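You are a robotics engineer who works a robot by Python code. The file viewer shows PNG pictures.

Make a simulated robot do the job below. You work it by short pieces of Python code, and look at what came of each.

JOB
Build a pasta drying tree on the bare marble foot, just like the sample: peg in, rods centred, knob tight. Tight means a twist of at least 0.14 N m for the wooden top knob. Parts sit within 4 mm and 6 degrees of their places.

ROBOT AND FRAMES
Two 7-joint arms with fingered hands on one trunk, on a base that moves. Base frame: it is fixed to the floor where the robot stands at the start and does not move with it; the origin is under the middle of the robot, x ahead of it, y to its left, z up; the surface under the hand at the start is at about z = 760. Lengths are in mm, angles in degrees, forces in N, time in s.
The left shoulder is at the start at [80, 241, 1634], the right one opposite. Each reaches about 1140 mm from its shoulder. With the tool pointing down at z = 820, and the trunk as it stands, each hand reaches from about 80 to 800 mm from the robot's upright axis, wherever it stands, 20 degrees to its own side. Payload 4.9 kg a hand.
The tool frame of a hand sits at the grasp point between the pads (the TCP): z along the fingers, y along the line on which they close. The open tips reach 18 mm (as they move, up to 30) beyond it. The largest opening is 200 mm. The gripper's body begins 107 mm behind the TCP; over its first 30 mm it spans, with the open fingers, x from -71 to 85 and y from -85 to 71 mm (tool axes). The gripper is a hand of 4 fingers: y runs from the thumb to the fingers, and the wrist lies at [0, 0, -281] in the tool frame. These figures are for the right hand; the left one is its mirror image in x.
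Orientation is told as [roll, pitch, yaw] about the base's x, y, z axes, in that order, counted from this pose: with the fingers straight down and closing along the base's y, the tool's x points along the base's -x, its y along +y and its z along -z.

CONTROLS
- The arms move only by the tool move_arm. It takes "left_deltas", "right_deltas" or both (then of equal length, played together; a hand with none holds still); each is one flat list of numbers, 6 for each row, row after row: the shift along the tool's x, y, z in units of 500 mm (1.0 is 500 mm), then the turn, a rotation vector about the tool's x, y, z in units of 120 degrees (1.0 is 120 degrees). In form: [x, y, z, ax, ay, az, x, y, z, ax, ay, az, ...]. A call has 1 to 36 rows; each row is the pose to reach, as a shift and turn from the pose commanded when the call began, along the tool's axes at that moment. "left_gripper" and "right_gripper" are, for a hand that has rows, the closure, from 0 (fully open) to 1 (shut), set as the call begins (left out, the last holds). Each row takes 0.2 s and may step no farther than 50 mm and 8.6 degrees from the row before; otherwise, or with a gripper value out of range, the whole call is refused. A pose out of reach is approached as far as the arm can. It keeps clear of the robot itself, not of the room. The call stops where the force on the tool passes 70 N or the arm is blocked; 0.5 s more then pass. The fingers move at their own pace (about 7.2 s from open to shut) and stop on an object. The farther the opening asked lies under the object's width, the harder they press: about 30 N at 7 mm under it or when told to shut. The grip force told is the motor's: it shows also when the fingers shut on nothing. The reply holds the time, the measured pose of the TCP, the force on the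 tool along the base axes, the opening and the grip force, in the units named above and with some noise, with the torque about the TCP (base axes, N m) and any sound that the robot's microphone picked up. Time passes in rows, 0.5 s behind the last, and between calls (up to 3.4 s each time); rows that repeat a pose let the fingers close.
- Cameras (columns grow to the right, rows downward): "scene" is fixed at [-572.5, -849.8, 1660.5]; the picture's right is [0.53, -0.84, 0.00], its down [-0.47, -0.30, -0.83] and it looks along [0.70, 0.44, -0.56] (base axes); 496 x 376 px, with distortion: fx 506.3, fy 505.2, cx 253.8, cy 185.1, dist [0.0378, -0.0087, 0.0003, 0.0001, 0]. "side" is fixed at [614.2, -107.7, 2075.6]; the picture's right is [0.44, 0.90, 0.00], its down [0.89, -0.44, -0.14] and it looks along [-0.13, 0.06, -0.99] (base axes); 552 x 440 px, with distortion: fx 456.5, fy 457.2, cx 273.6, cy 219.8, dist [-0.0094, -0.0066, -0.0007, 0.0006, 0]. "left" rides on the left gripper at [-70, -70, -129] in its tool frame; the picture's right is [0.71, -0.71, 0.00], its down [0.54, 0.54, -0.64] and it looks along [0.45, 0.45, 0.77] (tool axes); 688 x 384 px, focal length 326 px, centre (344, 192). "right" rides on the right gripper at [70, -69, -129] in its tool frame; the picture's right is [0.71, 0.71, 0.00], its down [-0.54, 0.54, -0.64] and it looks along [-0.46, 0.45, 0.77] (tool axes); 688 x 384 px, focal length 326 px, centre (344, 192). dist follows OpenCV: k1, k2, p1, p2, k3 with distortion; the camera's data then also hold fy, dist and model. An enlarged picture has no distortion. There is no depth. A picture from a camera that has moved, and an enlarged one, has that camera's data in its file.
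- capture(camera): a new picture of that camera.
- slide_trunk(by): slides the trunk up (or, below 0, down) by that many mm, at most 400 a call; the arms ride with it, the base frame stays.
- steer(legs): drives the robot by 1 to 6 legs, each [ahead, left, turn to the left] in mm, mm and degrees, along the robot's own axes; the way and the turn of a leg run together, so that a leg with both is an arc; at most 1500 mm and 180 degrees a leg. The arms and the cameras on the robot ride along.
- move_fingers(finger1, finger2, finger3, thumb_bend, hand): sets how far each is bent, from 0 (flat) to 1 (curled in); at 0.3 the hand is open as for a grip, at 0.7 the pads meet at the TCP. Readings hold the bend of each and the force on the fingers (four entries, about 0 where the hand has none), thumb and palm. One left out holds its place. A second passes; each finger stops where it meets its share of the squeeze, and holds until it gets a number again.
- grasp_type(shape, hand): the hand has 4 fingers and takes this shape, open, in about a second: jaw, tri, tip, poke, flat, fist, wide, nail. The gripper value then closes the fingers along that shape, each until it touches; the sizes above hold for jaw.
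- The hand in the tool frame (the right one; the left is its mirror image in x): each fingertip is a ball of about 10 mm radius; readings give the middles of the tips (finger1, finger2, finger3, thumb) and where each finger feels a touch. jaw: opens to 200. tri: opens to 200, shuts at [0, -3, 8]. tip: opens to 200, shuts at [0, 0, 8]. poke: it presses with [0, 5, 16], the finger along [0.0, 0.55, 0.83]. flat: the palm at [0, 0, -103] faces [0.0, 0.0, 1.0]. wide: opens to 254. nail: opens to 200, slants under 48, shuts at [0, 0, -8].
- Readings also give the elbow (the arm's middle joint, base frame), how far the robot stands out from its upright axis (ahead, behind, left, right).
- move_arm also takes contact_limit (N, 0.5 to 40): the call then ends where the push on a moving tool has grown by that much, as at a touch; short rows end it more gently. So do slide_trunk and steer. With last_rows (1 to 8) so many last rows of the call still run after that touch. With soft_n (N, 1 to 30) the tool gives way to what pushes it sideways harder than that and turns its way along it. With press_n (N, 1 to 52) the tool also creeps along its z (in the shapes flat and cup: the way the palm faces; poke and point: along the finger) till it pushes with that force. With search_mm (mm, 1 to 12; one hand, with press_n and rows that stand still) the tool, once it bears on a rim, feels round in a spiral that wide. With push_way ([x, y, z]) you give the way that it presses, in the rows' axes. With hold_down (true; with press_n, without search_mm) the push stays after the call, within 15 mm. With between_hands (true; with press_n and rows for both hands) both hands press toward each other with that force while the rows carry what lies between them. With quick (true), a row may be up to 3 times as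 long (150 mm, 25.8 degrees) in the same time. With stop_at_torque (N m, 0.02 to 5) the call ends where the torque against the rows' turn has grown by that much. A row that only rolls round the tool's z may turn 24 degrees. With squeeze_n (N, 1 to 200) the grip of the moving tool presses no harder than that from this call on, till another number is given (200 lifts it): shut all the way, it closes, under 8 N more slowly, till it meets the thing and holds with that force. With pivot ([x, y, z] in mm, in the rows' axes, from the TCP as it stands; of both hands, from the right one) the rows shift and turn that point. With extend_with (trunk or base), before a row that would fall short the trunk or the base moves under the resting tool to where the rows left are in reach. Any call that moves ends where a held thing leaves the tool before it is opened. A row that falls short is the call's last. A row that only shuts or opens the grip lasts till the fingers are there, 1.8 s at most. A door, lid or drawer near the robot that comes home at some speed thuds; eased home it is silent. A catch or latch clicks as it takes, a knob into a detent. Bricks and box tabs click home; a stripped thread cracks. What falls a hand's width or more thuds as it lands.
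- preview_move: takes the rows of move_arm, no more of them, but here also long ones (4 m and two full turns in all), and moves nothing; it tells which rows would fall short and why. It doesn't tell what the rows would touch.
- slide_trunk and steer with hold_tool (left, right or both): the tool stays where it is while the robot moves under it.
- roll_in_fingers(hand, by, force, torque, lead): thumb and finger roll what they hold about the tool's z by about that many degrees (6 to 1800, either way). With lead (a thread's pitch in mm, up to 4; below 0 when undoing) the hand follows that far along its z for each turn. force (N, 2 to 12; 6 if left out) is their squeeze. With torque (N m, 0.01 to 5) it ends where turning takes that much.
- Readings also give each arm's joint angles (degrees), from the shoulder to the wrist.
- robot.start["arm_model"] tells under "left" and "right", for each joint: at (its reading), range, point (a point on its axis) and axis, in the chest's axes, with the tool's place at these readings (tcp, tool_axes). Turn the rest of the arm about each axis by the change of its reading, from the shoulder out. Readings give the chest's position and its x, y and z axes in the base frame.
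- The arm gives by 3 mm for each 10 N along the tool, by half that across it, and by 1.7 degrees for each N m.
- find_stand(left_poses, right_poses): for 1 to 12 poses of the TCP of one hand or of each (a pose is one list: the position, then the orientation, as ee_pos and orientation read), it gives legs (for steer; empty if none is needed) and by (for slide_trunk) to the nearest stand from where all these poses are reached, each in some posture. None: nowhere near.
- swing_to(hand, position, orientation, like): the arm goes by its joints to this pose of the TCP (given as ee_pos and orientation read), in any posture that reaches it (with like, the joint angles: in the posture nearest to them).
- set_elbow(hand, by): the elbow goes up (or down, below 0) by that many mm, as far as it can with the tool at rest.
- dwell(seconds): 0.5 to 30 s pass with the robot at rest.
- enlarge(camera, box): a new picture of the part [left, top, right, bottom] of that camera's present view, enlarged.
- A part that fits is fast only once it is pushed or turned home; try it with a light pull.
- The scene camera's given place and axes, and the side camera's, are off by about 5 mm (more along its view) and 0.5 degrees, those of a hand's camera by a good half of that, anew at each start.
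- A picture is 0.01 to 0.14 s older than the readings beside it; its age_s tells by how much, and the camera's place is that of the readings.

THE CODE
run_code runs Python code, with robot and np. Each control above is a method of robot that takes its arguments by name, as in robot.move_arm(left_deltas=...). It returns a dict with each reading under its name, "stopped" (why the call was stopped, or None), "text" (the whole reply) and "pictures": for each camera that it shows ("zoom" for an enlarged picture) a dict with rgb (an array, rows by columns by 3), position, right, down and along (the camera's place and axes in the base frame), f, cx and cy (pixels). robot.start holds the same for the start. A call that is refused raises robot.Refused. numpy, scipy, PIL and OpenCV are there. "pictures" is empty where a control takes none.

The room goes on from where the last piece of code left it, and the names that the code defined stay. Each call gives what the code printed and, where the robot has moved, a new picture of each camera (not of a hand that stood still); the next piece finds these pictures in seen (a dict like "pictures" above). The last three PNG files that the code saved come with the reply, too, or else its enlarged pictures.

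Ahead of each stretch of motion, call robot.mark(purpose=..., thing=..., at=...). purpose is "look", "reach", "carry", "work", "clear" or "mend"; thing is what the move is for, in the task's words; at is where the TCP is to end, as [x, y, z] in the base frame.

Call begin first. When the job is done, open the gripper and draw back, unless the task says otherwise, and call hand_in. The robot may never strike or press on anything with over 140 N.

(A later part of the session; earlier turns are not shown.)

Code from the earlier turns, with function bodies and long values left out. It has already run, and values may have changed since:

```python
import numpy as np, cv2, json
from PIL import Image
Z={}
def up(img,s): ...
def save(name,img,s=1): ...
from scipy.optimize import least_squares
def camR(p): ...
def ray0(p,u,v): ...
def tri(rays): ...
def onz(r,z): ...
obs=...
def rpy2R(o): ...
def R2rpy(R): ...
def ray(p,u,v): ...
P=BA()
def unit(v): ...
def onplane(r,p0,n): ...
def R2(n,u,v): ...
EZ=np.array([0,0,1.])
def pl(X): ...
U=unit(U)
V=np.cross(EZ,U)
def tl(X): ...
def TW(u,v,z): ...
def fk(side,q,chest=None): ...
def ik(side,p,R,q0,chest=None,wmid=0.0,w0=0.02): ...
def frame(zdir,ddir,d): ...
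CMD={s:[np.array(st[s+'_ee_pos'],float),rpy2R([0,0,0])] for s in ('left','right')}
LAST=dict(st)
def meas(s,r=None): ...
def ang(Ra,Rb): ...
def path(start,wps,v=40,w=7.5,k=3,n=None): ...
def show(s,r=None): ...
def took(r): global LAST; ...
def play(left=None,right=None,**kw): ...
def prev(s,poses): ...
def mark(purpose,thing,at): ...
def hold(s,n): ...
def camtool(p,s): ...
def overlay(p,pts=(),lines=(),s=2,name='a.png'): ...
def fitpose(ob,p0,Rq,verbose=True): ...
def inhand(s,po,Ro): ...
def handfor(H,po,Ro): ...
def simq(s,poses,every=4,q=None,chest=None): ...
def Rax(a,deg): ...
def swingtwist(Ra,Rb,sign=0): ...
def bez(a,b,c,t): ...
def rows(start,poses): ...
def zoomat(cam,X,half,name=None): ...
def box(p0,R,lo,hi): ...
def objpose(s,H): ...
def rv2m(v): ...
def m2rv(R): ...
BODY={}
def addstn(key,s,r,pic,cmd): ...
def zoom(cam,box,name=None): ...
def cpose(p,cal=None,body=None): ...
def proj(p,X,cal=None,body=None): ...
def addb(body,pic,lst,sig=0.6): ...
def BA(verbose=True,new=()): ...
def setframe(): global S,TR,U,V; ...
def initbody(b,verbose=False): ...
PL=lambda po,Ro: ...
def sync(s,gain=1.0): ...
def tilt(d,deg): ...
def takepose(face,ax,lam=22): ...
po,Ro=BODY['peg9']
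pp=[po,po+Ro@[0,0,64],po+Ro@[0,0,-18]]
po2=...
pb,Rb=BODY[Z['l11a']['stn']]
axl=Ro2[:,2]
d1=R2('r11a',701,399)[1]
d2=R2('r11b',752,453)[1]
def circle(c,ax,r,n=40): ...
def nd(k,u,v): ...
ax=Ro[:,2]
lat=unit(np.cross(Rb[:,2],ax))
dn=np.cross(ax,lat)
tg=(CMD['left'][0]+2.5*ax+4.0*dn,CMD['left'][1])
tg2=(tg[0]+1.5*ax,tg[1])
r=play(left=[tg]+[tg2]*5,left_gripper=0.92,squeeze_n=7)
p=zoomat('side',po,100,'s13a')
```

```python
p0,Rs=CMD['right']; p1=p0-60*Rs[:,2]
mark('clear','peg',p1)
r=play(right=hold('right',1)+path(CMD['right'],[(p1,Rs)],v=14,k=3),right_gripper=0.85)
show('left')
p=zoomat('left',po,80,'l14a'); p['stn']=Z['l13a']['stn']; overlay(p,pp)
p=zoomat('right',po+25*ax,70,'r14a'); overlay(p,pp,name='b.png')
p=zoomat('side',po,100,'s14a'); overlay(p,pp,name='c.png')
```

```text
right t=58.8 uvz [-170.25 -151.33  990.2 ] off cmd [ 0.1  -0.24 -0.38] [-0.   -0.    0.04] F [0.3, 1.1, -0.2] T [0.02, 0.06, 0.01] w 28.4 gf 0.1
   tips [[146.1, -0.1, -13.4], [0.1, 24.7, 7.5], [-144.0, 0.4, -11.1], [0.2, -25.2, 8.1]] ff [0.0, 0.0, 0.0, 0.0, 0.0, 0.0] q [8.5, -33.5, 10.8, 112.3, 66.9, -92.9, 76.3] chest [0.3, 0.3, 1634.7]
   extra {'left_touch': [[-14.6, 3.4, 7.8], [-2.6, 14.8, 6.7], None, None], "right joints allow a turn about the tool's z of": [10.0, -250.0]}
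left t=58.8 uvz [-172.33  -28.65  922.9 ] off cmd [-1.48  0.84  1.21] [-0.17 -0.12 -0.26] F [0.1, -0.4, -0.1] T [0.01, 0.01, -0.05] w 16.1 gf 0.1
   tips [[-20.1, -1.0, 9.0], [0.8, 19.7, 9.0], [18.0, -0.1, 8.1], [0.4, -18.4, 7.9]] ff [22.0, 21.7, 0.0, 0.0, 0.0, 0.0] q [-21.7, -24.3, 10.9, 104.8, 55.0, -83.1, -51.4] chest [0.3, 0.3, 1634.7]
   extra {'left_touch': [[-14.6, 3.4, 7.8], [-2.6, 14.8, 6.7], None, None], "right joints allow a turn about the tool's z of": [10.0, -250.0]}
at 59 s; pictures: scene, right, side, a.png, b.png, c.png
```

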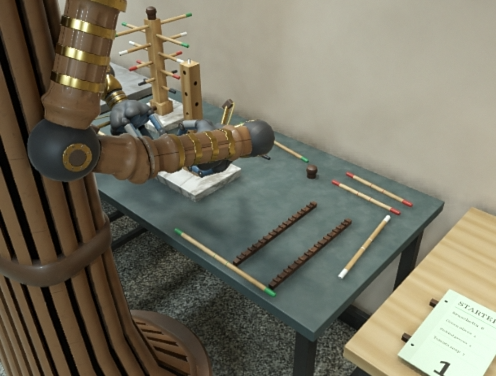

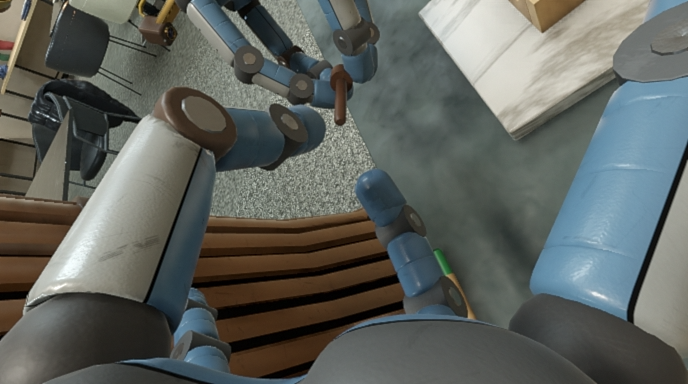

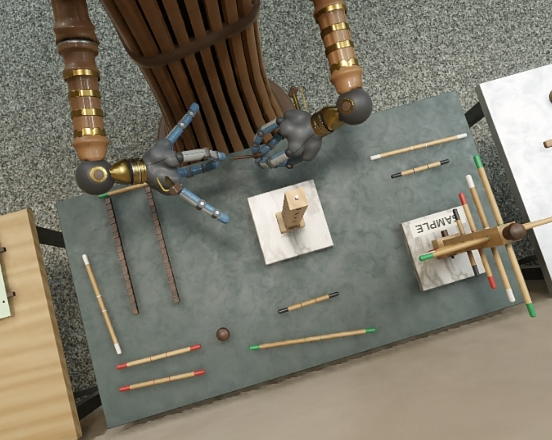

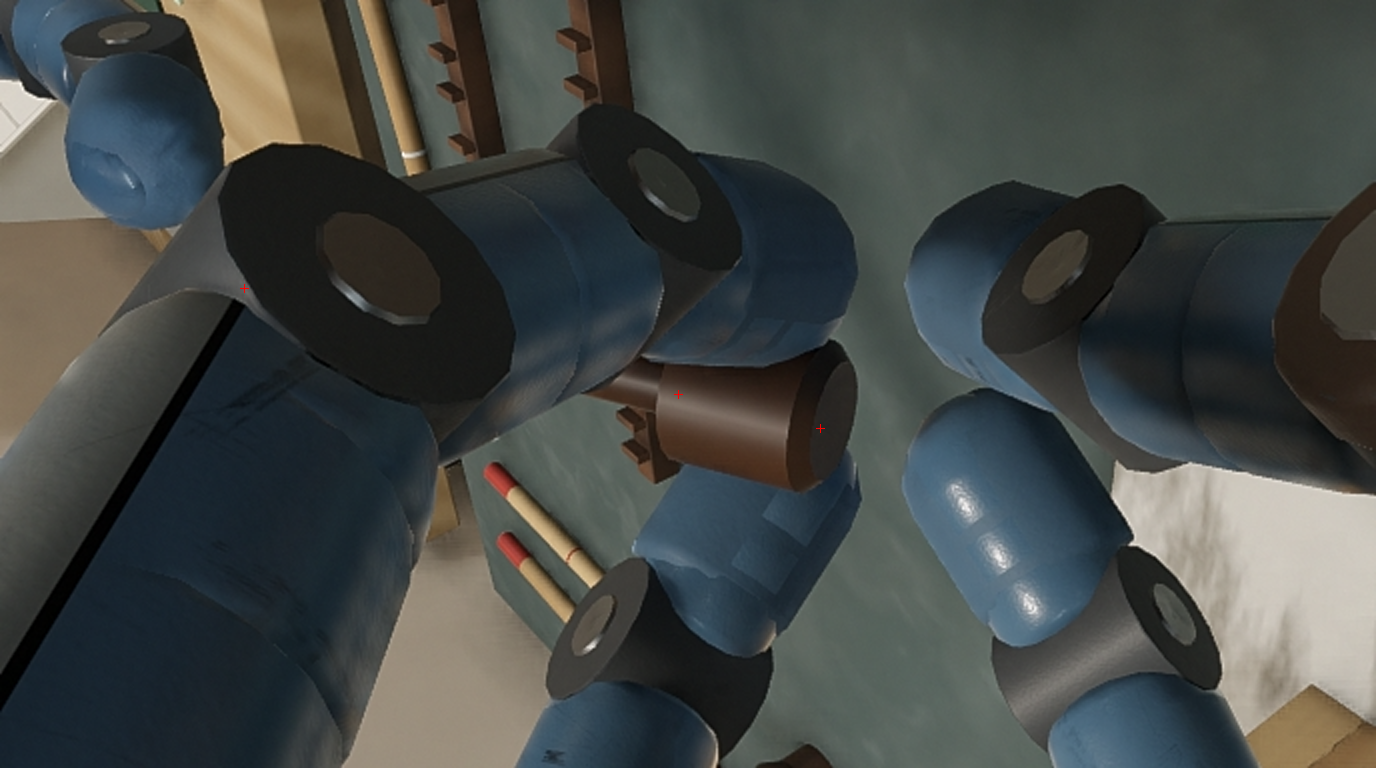

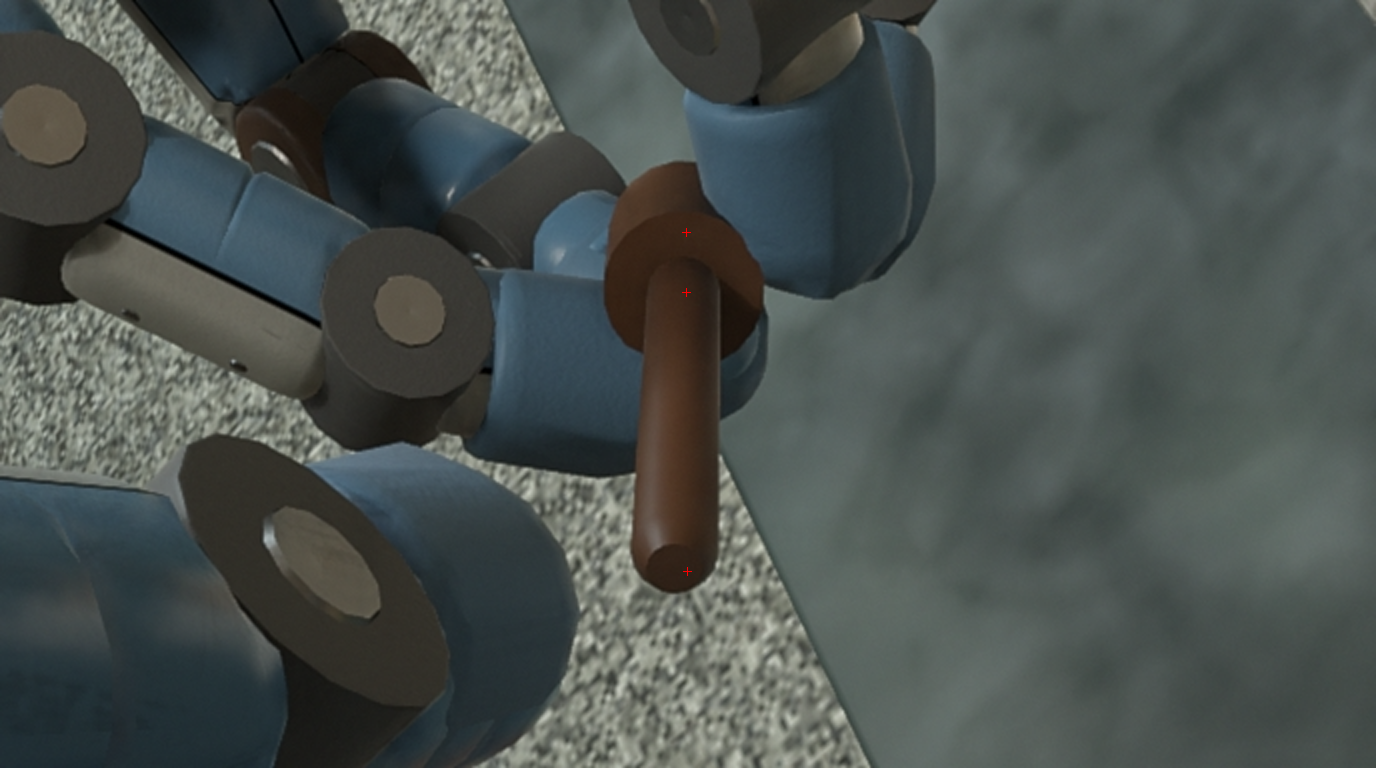

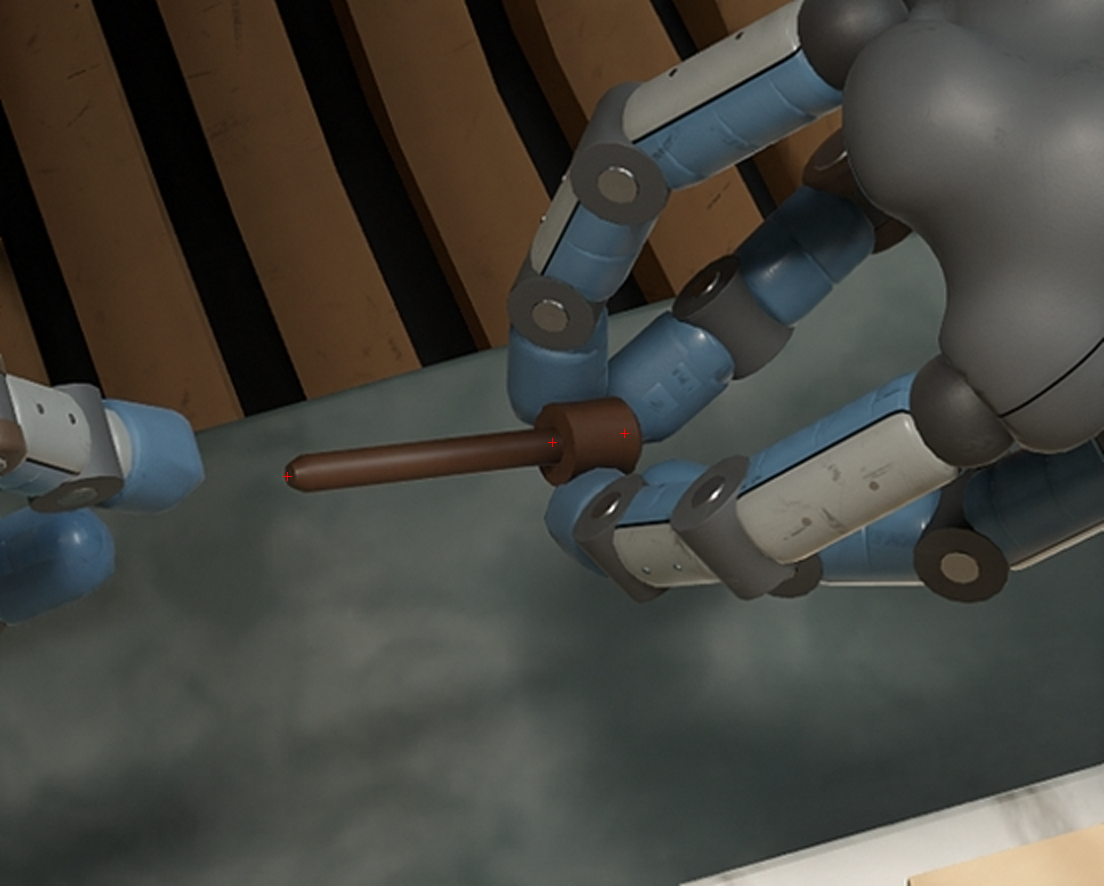

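```python
po,Ro=fitpose([('r14a',(0,0,0),(684,286)),('r14a',(0,0,64),(675,568)),('s14a',(0,0,0),(555,441)),('s14a',(0,0,64),(289,475)),('l14a',(0,0,-18),(834,419))],po,Ro)
sync('right'); CMD['left'][0]=(BODY[Z['l13a']['stn']][0]+2*meas('left')[0])/3
def axframe(ax,zt):
    """object frame: z along the part, y toward the tool's z"""
    z=unit(ax); y=unit(zt-np.dot(zt,z)*z); return np.stack([np.cross(y,z),y,z],1)
Hpeg=inhand('left',po,axframe(Ro[:,2],CMD['left'][1][:,2])); print(Hpeg)
Rpegf=axframe(U,-EZ); ZH=814.9
pf,Rf=handfor(Hpeg,TW(-27.6-64-12,0,ZH+1),Rpegf); print(tl(pf),Rf[:,2]@TR,[tl(pf+Rf@t) for t in LAST['left_fingertips']])
p0,Rs=CMD['left']; Rt,sw,tw=swingtwist(Rs,Rf); print(sw,tw)
l=path(CMD['left'],[(bez(p0,TW(-175,0,840),pf,t),Rt(min(1,t*1.1))) for t in np.linspace(0,1,12)[1:]],k=3,w=7,v=12)
p0,Rs=CMD['right']; Rpark=Rax(U,30)@frame(-EZ,V,(-1,-1)); ppark=TW(110,-235,930); Rt,sw,tw=swingtwist(Rs,Rpark); print(sw,tw)
b=path(CMD['right'],[(bez(p0,TW(-100,-290,990),ppark,t),Rt(t)) for t in np.linspace(0,1,12)[1:]],k=3,w=7,v=20,n=len(l))
tp=np.array(LAST['right_fingertips'])
print('right tips to post',min(np.linalg.norm(tl(p+tp@R.T)[:,:2],axis=1).min() for p,R in b),'lowest',min((p+tp@R.T)[:,2].min() for p,R in b))
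print('peg tip',[tl(p+R@(Hpeg[0]+Hpeg[1]@[0,0,64])).round(0).tolist() for p,R in l[::3]])
t=robot.preview_move(right_deltas=rows(CMD['right'],b),left_deltas=rows(CMD['left'],l))['text']; print(len(b),t)
if t.startswith('every'):
    mark('carry','peg',pf+76*U)
    r=play(right=b,left=l)
    po,Ro=objpose('left',Hpeg); pp=[po,po+Ro@[0,0,64],po+Ro@[0,0,-18],P['ph_n']]+[P[k] for k in ['sock_nr','sock_fr','sock_nrb']]
    p=zoomat('scene',TW(-50,0,815),100,'c15a'); overlay(p,pp)
    p=zoomat('right',TW(-50,0,815),90,'r15a'); overlay(p,pp,name='b.png')
    p=zoom('left',[0,60,400,284],'l15a'); overlay(p,pp,name='c.png')
```

```text
res [ 0.1  3.7  0.9 -0.6  0.7 -0.5  2.  -2.  -1.   2.6]
(array([-15.74,  15.67,   6.57]), array([[-0.71,  0.26, -0.66],
       [-0.71, -0.26,  0.66],
       [-0.  ,  0.93,  0.36]]))
[-126.67   -0.01  813.94] [ 0.36 -0.   -0.93] [array([-110.78,  -14.89,  810.48]), array([-110.99,   14.52,  810.4 ]), array([-135.68,   12.61,  801.73]), array([-136.15,  -12.78,  801.76])]
53.0245489140553 -80.07171860088596
32.000000000000014 44.99999999999998
right tips to post 152.8173310776089 lowest 889.9859453840935
peg tip [[-170.0, -104.0, 964.0], [-149.0, -99.0, 930.0], [-119.0, -83.0, 889.0], [-90.0, -58.0, 855.0], [-65.0, -28.0, 832.0], [-45.0, -2.0, 819.0]]
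18 every row is in reach
left fingertips at the last pose, as now bent (base frame): [[367.0, 21.0, 810.0], [372.0, 50.0, 810.0], [347.0, 52.0, 801.0], [343.0, 27.0, 801.0]]
right fingertips at the last pose, as now bent (base frame): [[633.0, -346.0, 890.0], [528.0, -242.0, 915.0], [461.0, -135.0, 991.0], [568.0, -218.0, 932.0]]
left t=63.7 uvz [-127.34    0.3   813.  ] off cmd [-0.61  0.42 -0.94] [-0.01  0.1   0.09] F [0.6, -0.7, 0.1] T [-0.01, 0.01, 0.0] w 15.8 gf 0.0
   tips [[-19.2, -1.4, 10.0], [0.9, 19.0, 9.6], [18.0, -0.1, 8.1], [0.4, -18.4, 7.9]] ff [32.5, 32.3, 0.1, 0.0, 0.0, 0.1] q [0.2, -28.2, -24.2, 100.7, -18.1, -54.5, 62.9] chest [2.3, -0.3, 1633.9]
   extra {'left_touch': [[-14.6, 3.5, 7.8], [-3.1, 14.7, 7.5], None, None], "left joints allow a turn about the tool's z of": [290.0, 0.0], "right joints allow a turn about the tool's z of": [40.0, -300.0]}
right t=63.7 uvz [ 110.4  -236.02  930.2 ] off cmd [ 0.22 -1.07  0.2 ] [-0.01  0.   -0.06] F [-0.3, 0.4, 0.4] T [0.0, 0.01, 0.02] w 28.4 gf 0.0
   tips [[146.1, -0.1, -13.4], [0.1, 24.7, 7.5], [-144.0, 0.4, -11.1], [0.2, -25.2, 8.1]] ff [0.0, 0.1, 0.0, 0.0, 0.0, 0.0] q [4.3, 0.6, 12.2, 93.4, 29.8, -96.8, 131.0] chest [2.3, -0.3, 1633.9]
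   extra {'left_touch': [[-14.6, 3.5, 7.8], [-3.1, 14.7, 7.5], None, None], "left joints allow a turn about the tool's z of": [290.0, 0.0], "right joints allow a turn about the tool's z of": [40.0, -300.0]}
at 64 s; pictures: scene, right, left, side, a.png, b.png, c.png
```

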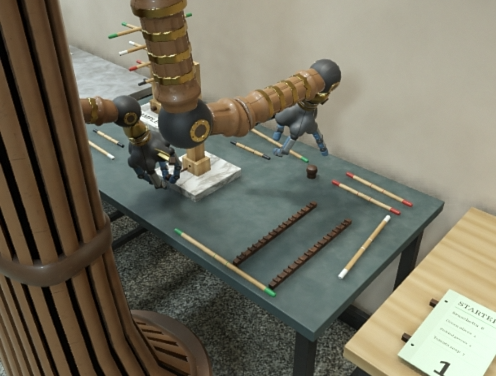

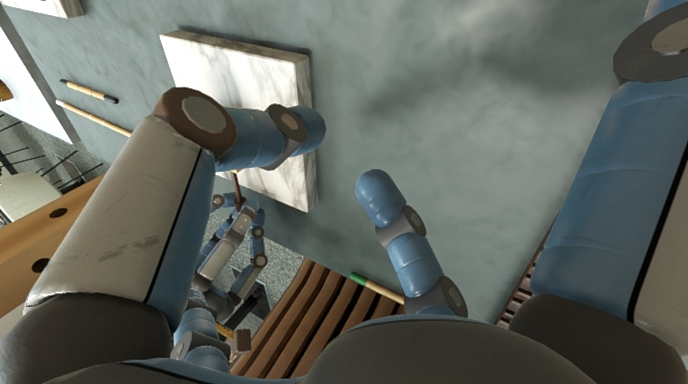

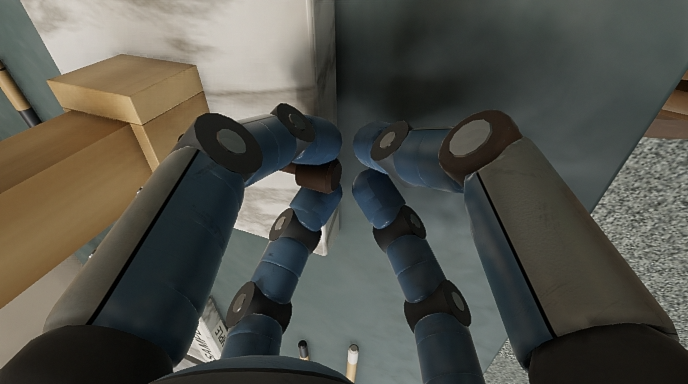

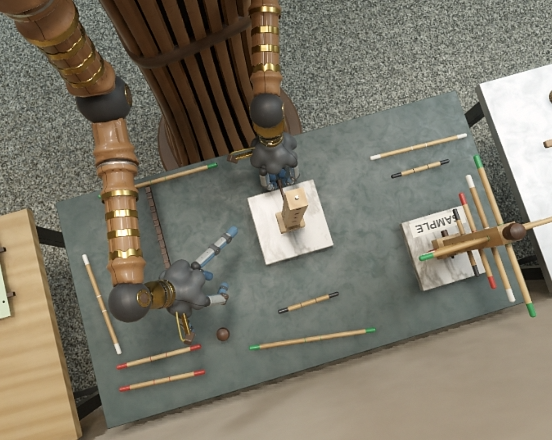

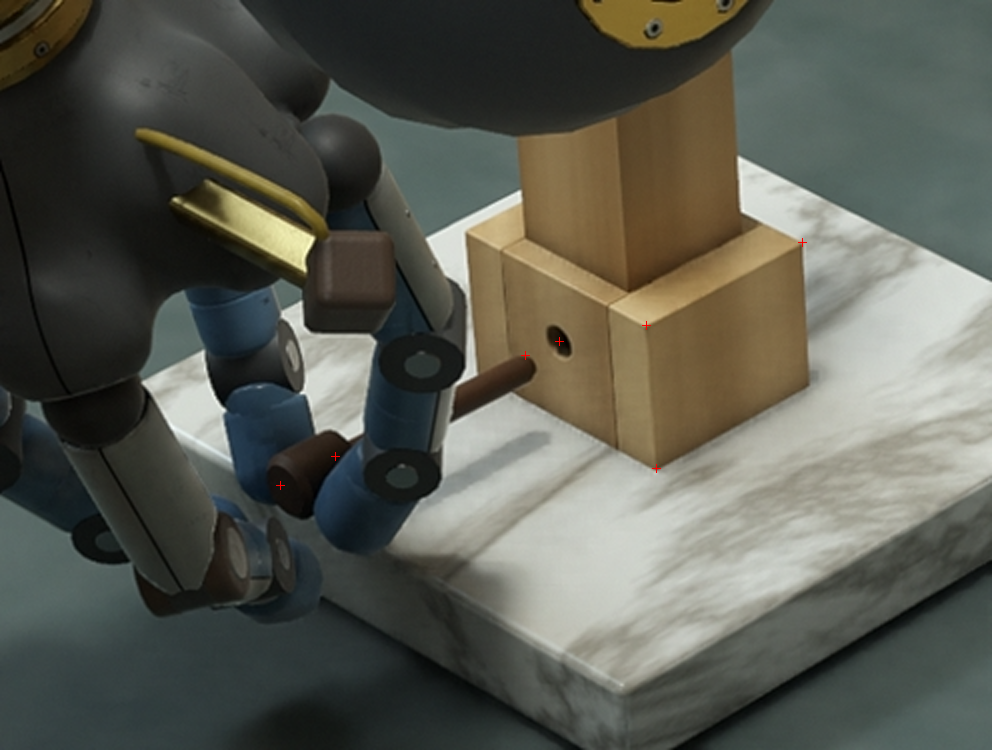

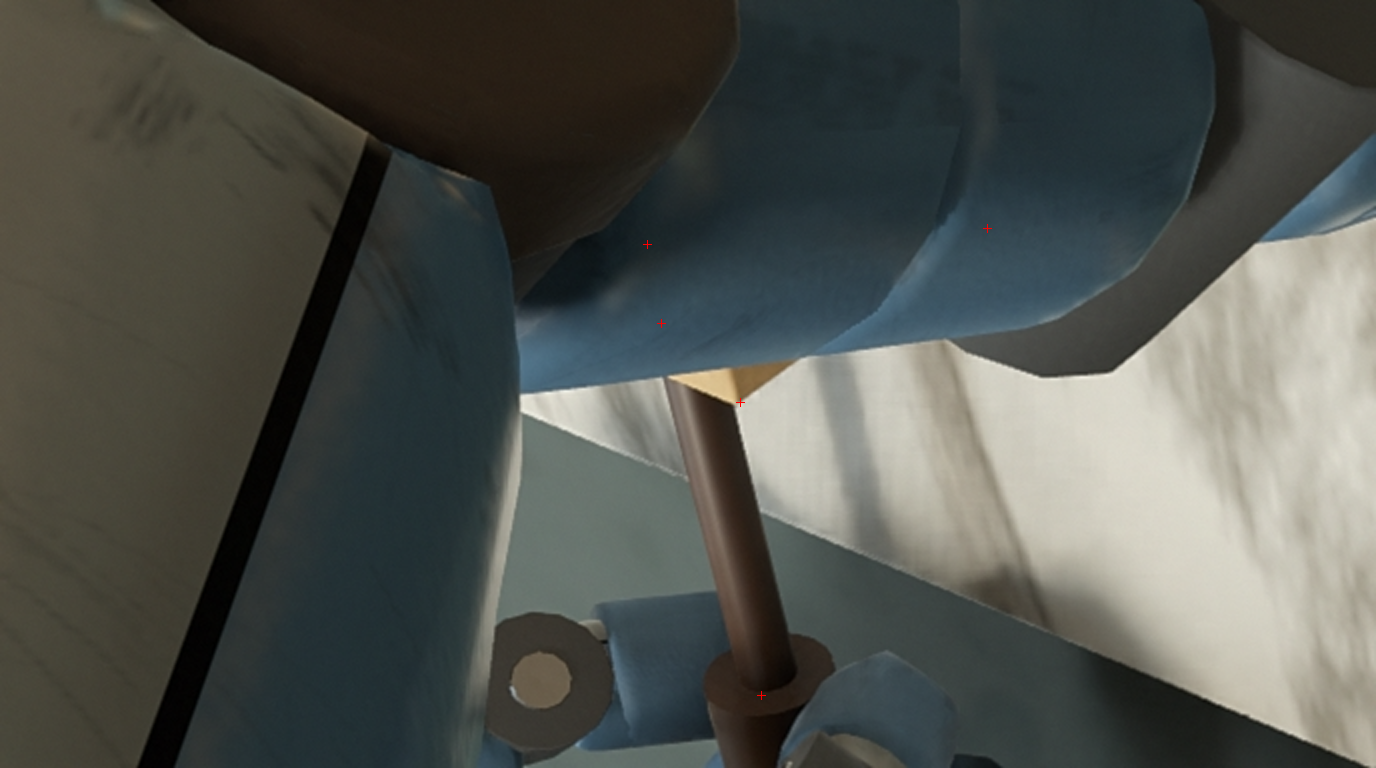

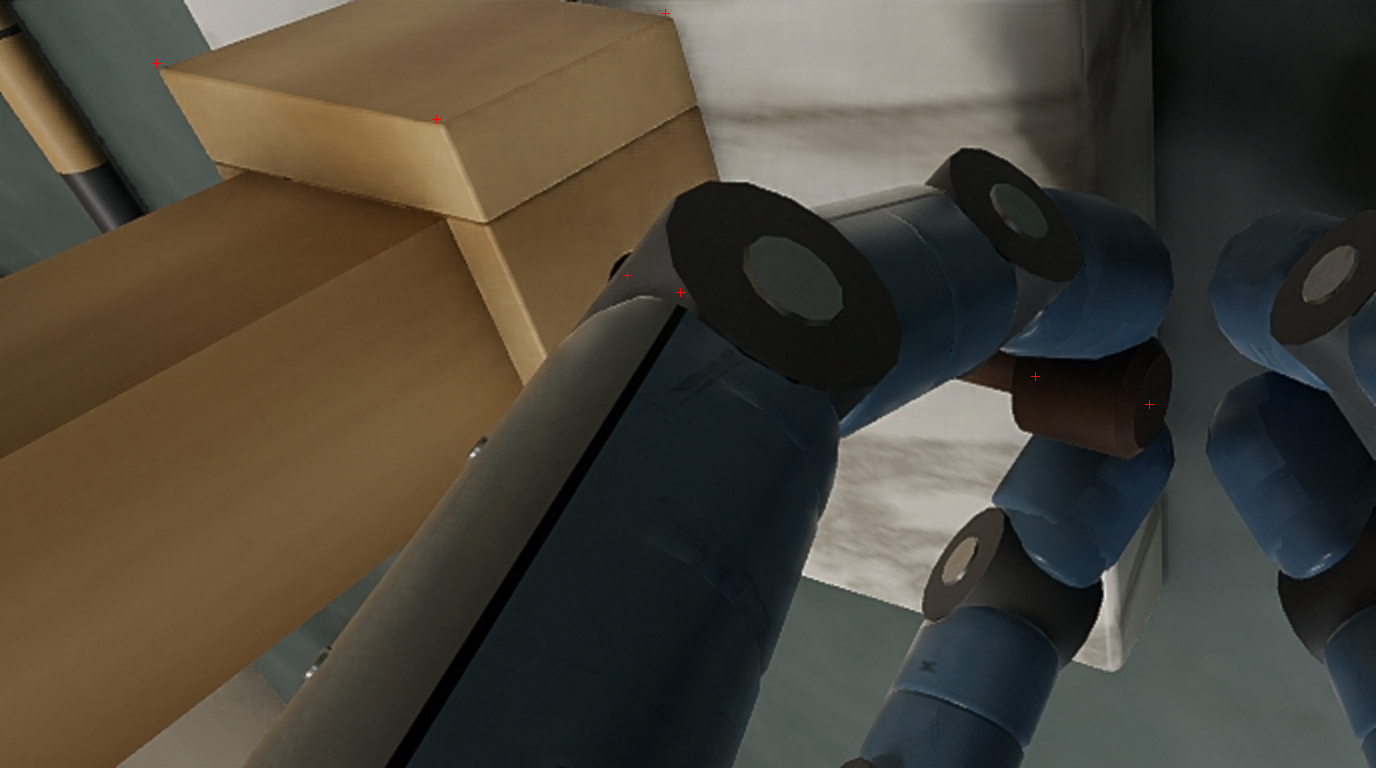

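```python
p=zoomat('side',TW(-70,0,815),60,'s15a'); overlay(p,pp)
im=Image.open('a.png').crop((400,300,760,600)).resize((1080,900),Image.BICUBIC); im.save('a.png')
save('b.png',Z['c15a']['rgb'][140:240,200:320],8)
```

```text
at 64 s; pictures: a.png, b.png
```

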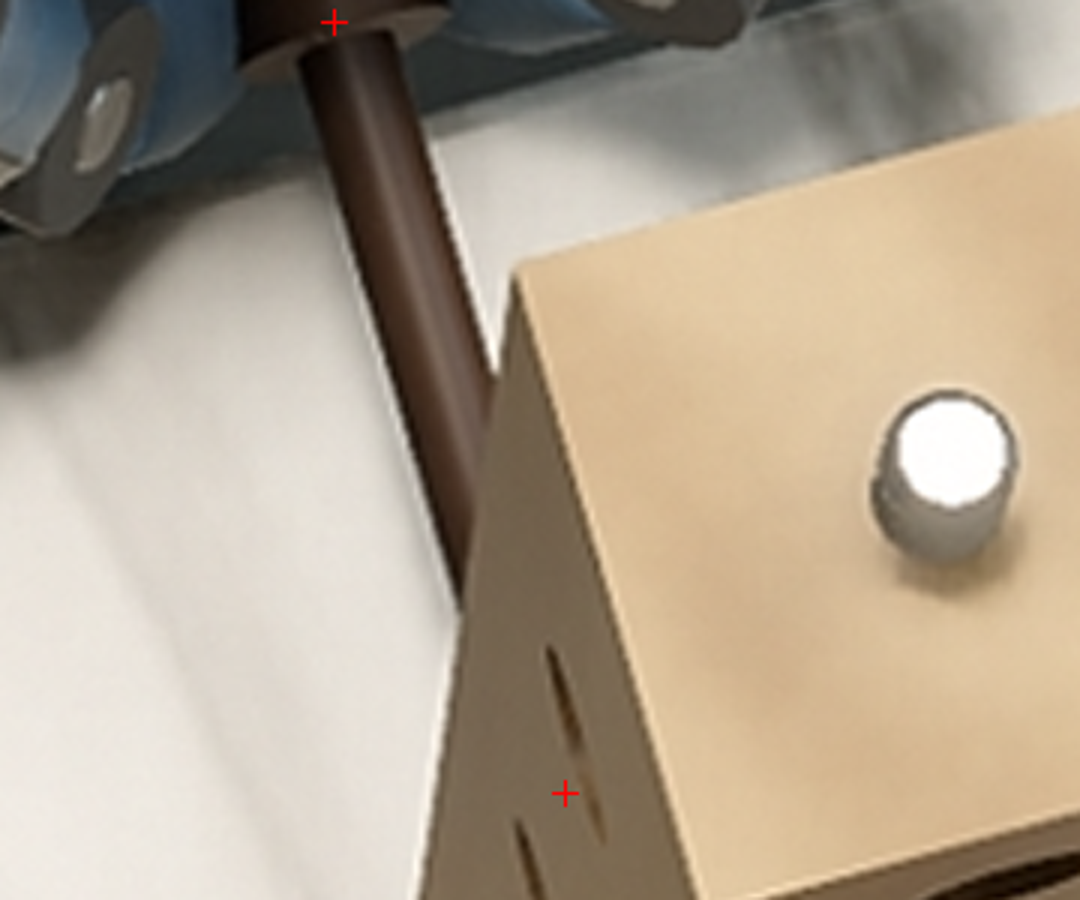

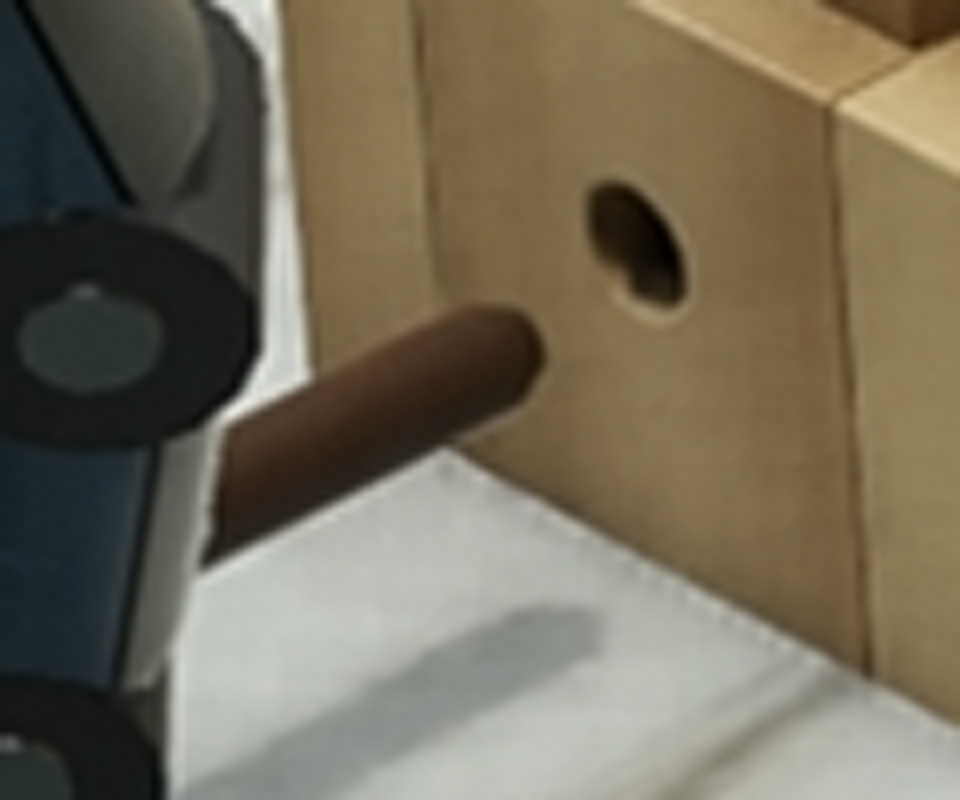

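```python
def fitaxis(pts,lns,p0,Rq,verbose=True):
    """pts: (pic, place along the axis, uv2x); lns: (pic, uv2x) points that lie on the axis"""
    def f(x):
        R=rv2m(Rq@np.array([x[3],x[4],0])/100)@Rq; o=p0+x[:3]; a=R[:,2]; res=[]
        for n,s,uv in pts: res+=list(proj(Z[n],o+s*a)-np.array(uv)/2)
        for n,uv in lns:
            A,B=proj(Z[n],np.array([o,o+10*a])); d=unit(B-A); w=np.array(uv)/2-A; res.append(d[0]*w[1]-d[1]*w[0])
        return np.concatenate([res,x*0.003])
    s=least_squares(f,np.zeros(5)); x=s.x
    if verbose: print('res',s.fun[:-5].round(1) if len(s.fun)<40 else np.sqrt(np.mean(s.fun**2)))
    return p0+x[:3],rv2m(Rq@np.array([x[3],x[4],0])/100)@Rq
obs['sock_nr'].update({'r15a':(738,405),'l15a':(442,123)}); obs['sock_fr']['l15a']=(158,68); obs['sock_nrb']['l15a']=(671,16); obs['ph_n']['c15a']=(559,341.5)
BA(False); setframe()
po,Ro=fitaxis([('c15a',64,(529.5,365.5)),('c15a',-18,(284,489)),('r15a',0,(769,674)),('s15a',0,(515,315)),('l15a',-18,(1153,403))],
 [('c15a',(465,397.6)),('s15a',(519.5,333.3)),('s15a',(545,416.7)),('r15a',(707,420)),('r15a',(763,660))],po,Ro)
print('face',tl(po),'tip',tl(po+64*Ro[:,2]),'hole',tl(P['ph_n']))
Hpeg=inhand('left',po,axframe(Ro[:,2],CMD['left'][1][:,2])); Rpegf=axframe(U,-EZ)
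hv,hz=tl(P['ph_n'])[1:]
w1=handfor(Hpeg,TW(-27.6-64-4,hv,hz),Rpegf); w2=handfor(Hpeg,TW(-27.6-64+25,hv,hz),Rpegf)
if np.linalg.norm(tl(po+64*Ro[:,2])[1:]-[hv,hz])<4:
    mark('work','peg',w2[0]+39*U)
    r=play(left=path(CMD['left'],[(*w1,3),(*w2,3.5)],w=1,k=1),contact_limit=5)
    po,Ro=objpose('left',Hpeg); print(tl(po))
    p=zoomat('scene',TW(-50,0,835),100,'c16a'); overlay(p,[po,po-18*Ro[:,2]])
```

```text
S [477.98  17.   834.35] -9.583930199207172 table 759.5762004938204
res [ 0.6  0.3 -0.2  0.6 -0.9  0.9  0.7 -0.1 -0.3 -1.1 -0.7  1.   0.1  0.2 -0.2]
face [-102.11    0.92  813.12] tip [-38.12   0.06 812.09] hole [-27.97  -0.02 814.89]
left t=66.6 uvz [-89.44  -1.72 814.5 ] off cmd [ 1.49 -0.82 -0.82] [-0.11  0.14 -0.08] F [-0.7, -0.5, 1.1] T [0.01, 0.01, 0.02] w 15.7 gf 0.0
   tips [[-18.3, -2.0, 8.0], [1.8, 19.0, 8.4], [18.0, -0.1, 8.1], [0.4, -18.4, 7.9]] ff [35.1, 34.8, 0.0, 0.0, 0.7, 0.0] q [1.3, -24.3, -25.4, 98.6, -17.1, -55.2, 63.6] chest [2.6, -0.3, 1633.9]
   extra {'left_touch': [[-14.6, 2.9, 7.0], [-2.9, 15.4, 7.7], None, [6.2, -18.7, 18.9]], "left joints allow a turn about the tool's z of": [280.0, 0.0]}
[-66.6   -0.02 814.89]
at 67 s; pictures: scene, left, side, a.png
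```

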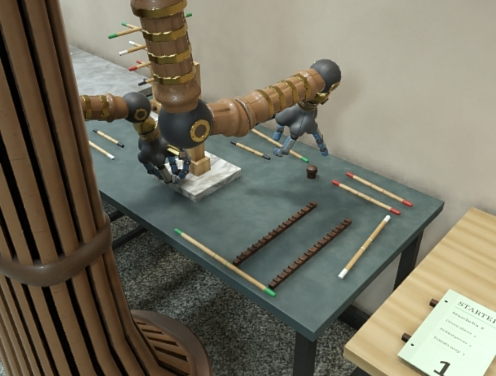

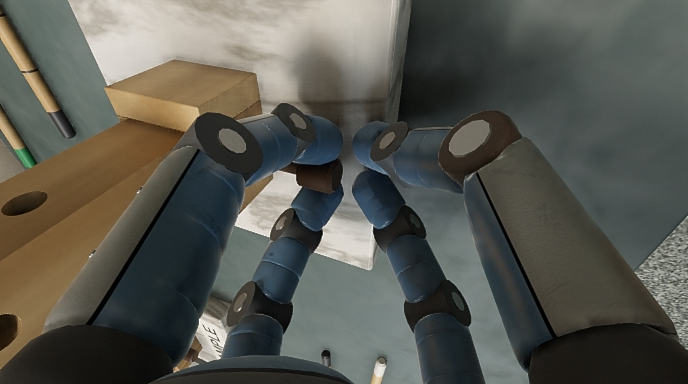

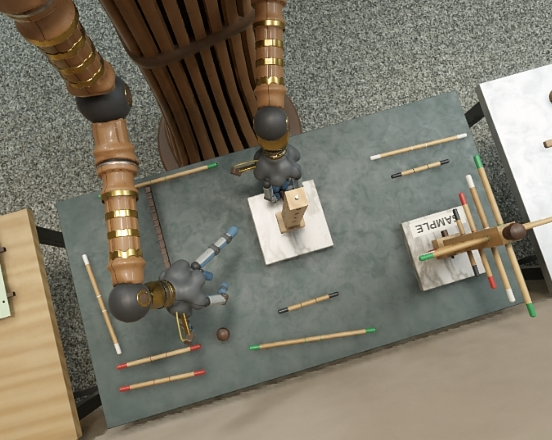

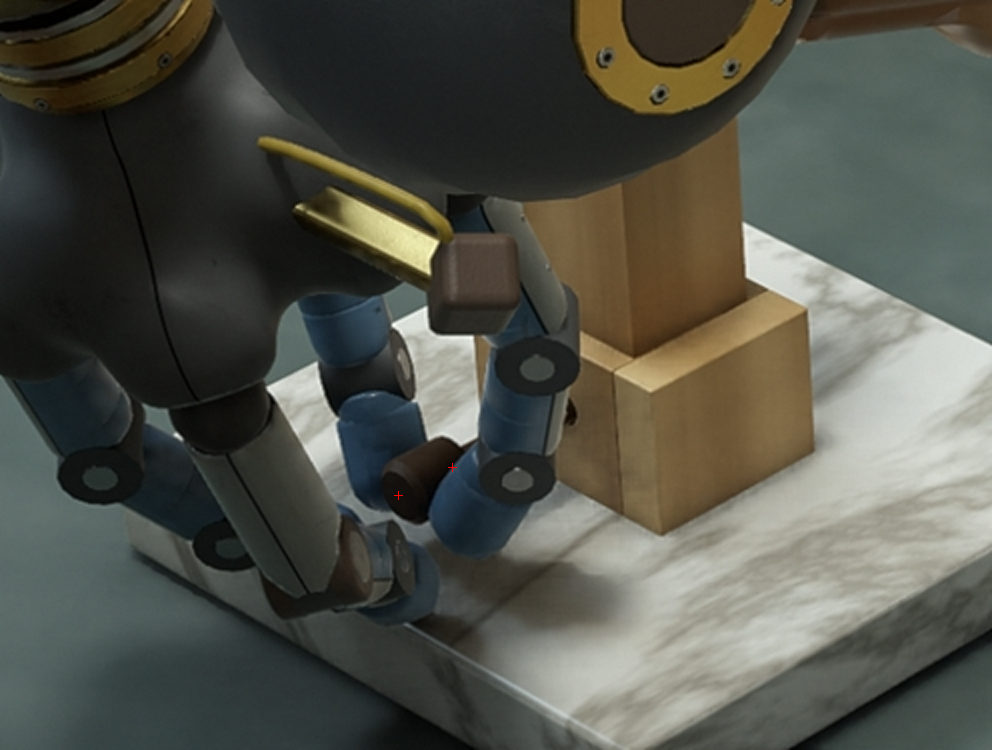

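```python
r=robot.move_fingers(finger1=0.44,finger2=0.44,hand='left'); took(r); show('left')
sync('left',0.7)
Rpush=frame(tilt(U,30),U,(-1,1))
p=zoomat('scene',TW(-50,0,835),100,'c17a'); overlay(p,[po,po-18*Ro[:,2]])
p=zoom('left',[100,40,500,264],'l17a'); overlay(p,[po,po-18*Ro[:,2],P['sock_nr']],name='b.png')
```

```text
left t=67.9 uvz [-89.34  -1.7  814.5 ] off cmd [ 1.59 -0.82 -0.82] [-0.11  0.14 -0.08] F [-0.6, 0.1, 1.1] T [0.01, 0.02, -0.01] w 15.7 gf 0.9
   tips [[-25.4, -0.9, 9.2], [1.0, 25.9, 9.2], [18.0, -0.1, 8.1], [0.4, -18.4, 7.9]] ff [0.0, 0.0, 0.0, 0.0, 1.0, 0.1] q [1.3, -24.3, -25.4, 98.6, -17.1, -55.2, 63.5] chest [2.6, -0.3, 1633.9]
   extra {'left_mean force': [-0.32, 0.22, 1.05], 'left_touch': [None, None, None, [6.3, -19.3, 19.0]], 'right_mean force': [0.12, 0.16, 0.16]}
at 68 s; pictures: scene, side, a.png, b.png
```

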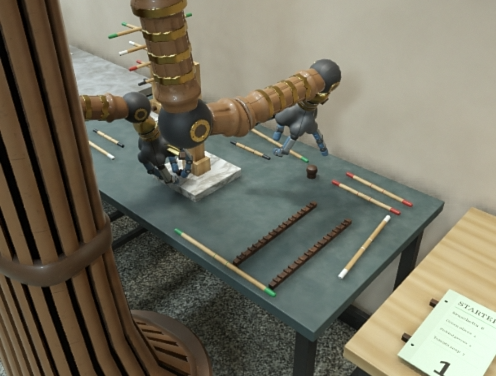

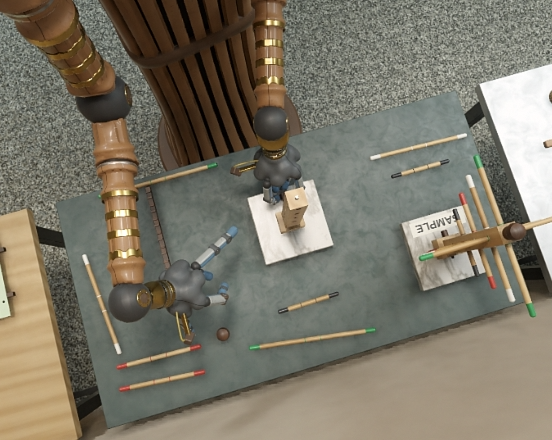

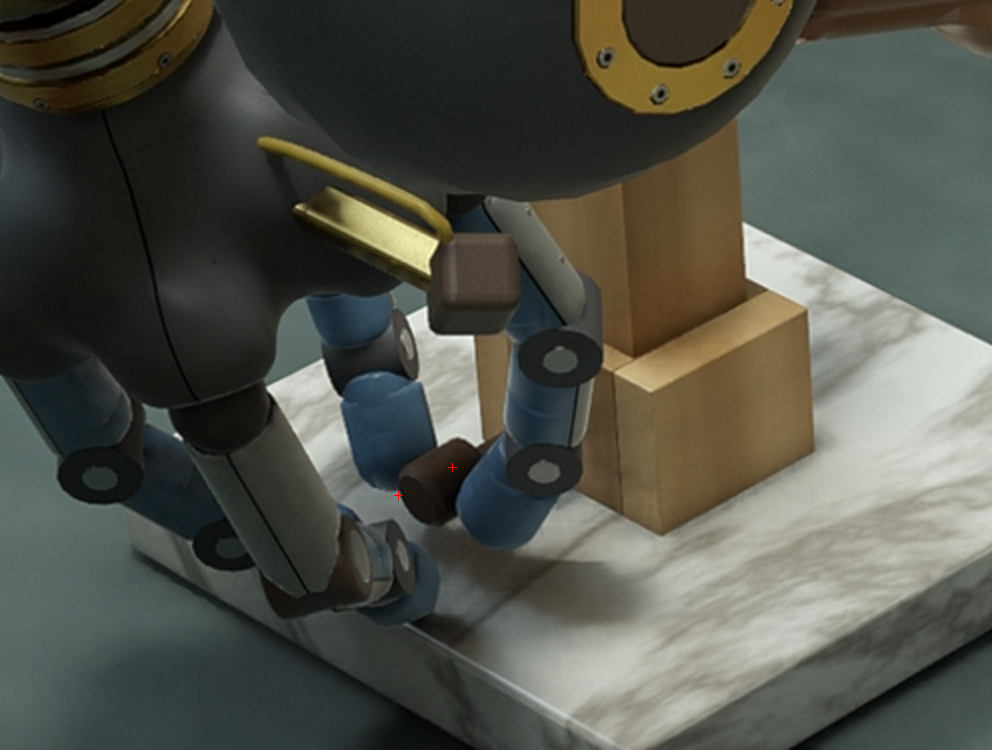

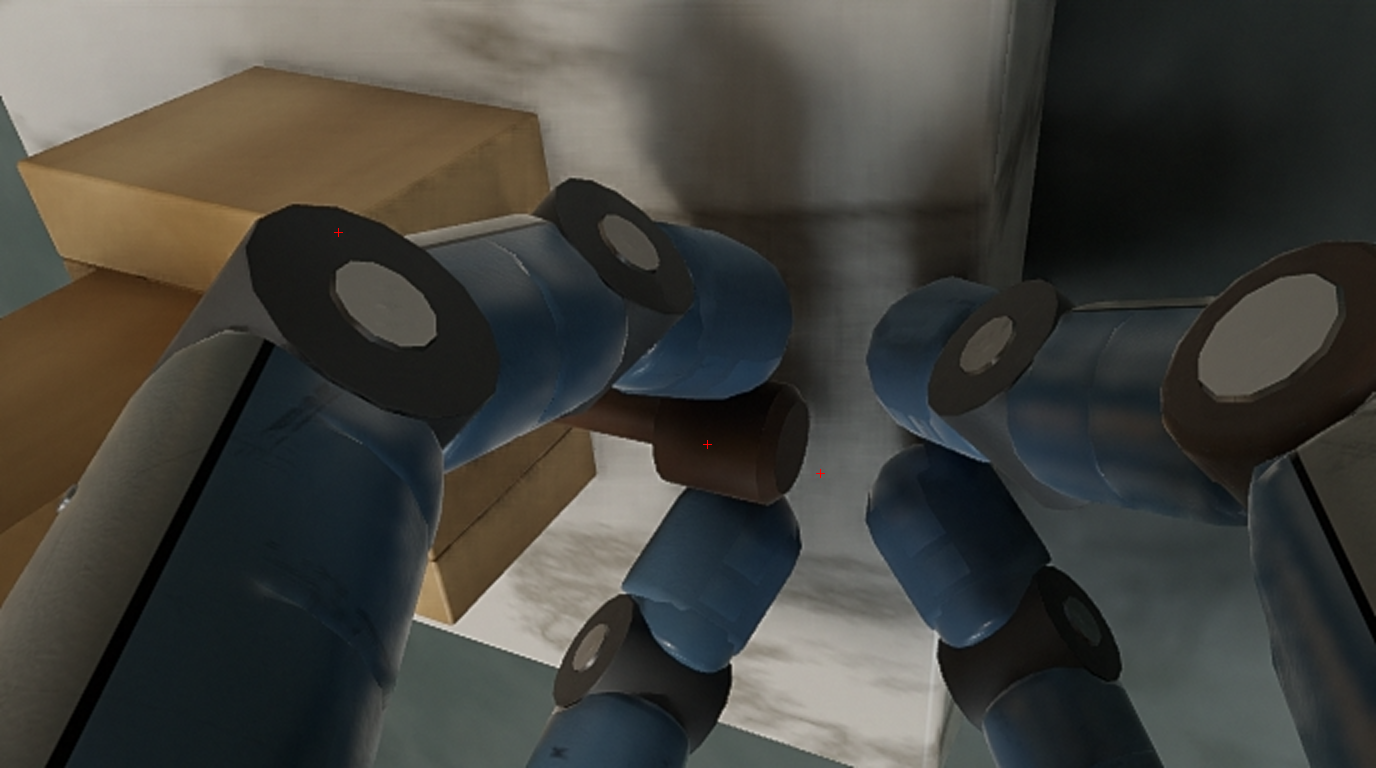

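```python
print(LAST['left_bend'])
r=play(left=path(CMD['left'],[(TW(-86,0,828),Rpush)],v=3.5,w=2.2,k=2)); print(r['left_bend'])
p=zoomat('scene',TW(-50,0,835),100,'c18a'); overlay(p)
```

```text
[0.63, 0.63, 0.67, 0.67]
left t=69.6 uvz [-84.87  -0.54 828.3 ] off cmd [ 1.02 -0.72  0.3 ] [ 0.05 -0.07  0.12] F [-0.1, -0.1, 0.5] T [-0.01, -0.01, 0.0] w 24.8 gf 0.1
   tips [[-35.1, -0.3, 8.7], [0.0, 34.8, 8.9], [18.0, -0.1, 8.1], [0.4, -18.4, 7.9]] ff [0.0, 0.0, 0.0, 0.0, 0.0, 0.0] q [0.6, -28.0, -24.4, 100.0, -22.0, -45.8, 65.3] chest [2.6, -0.1, 1633.9]
   extra {"left joints allow a turn about the tool's z of": [290.0, 0.0]}
[0.6, 0.6, 0.67, 0.67]
at 70 s; pictures: scene, left, side, a.png
```

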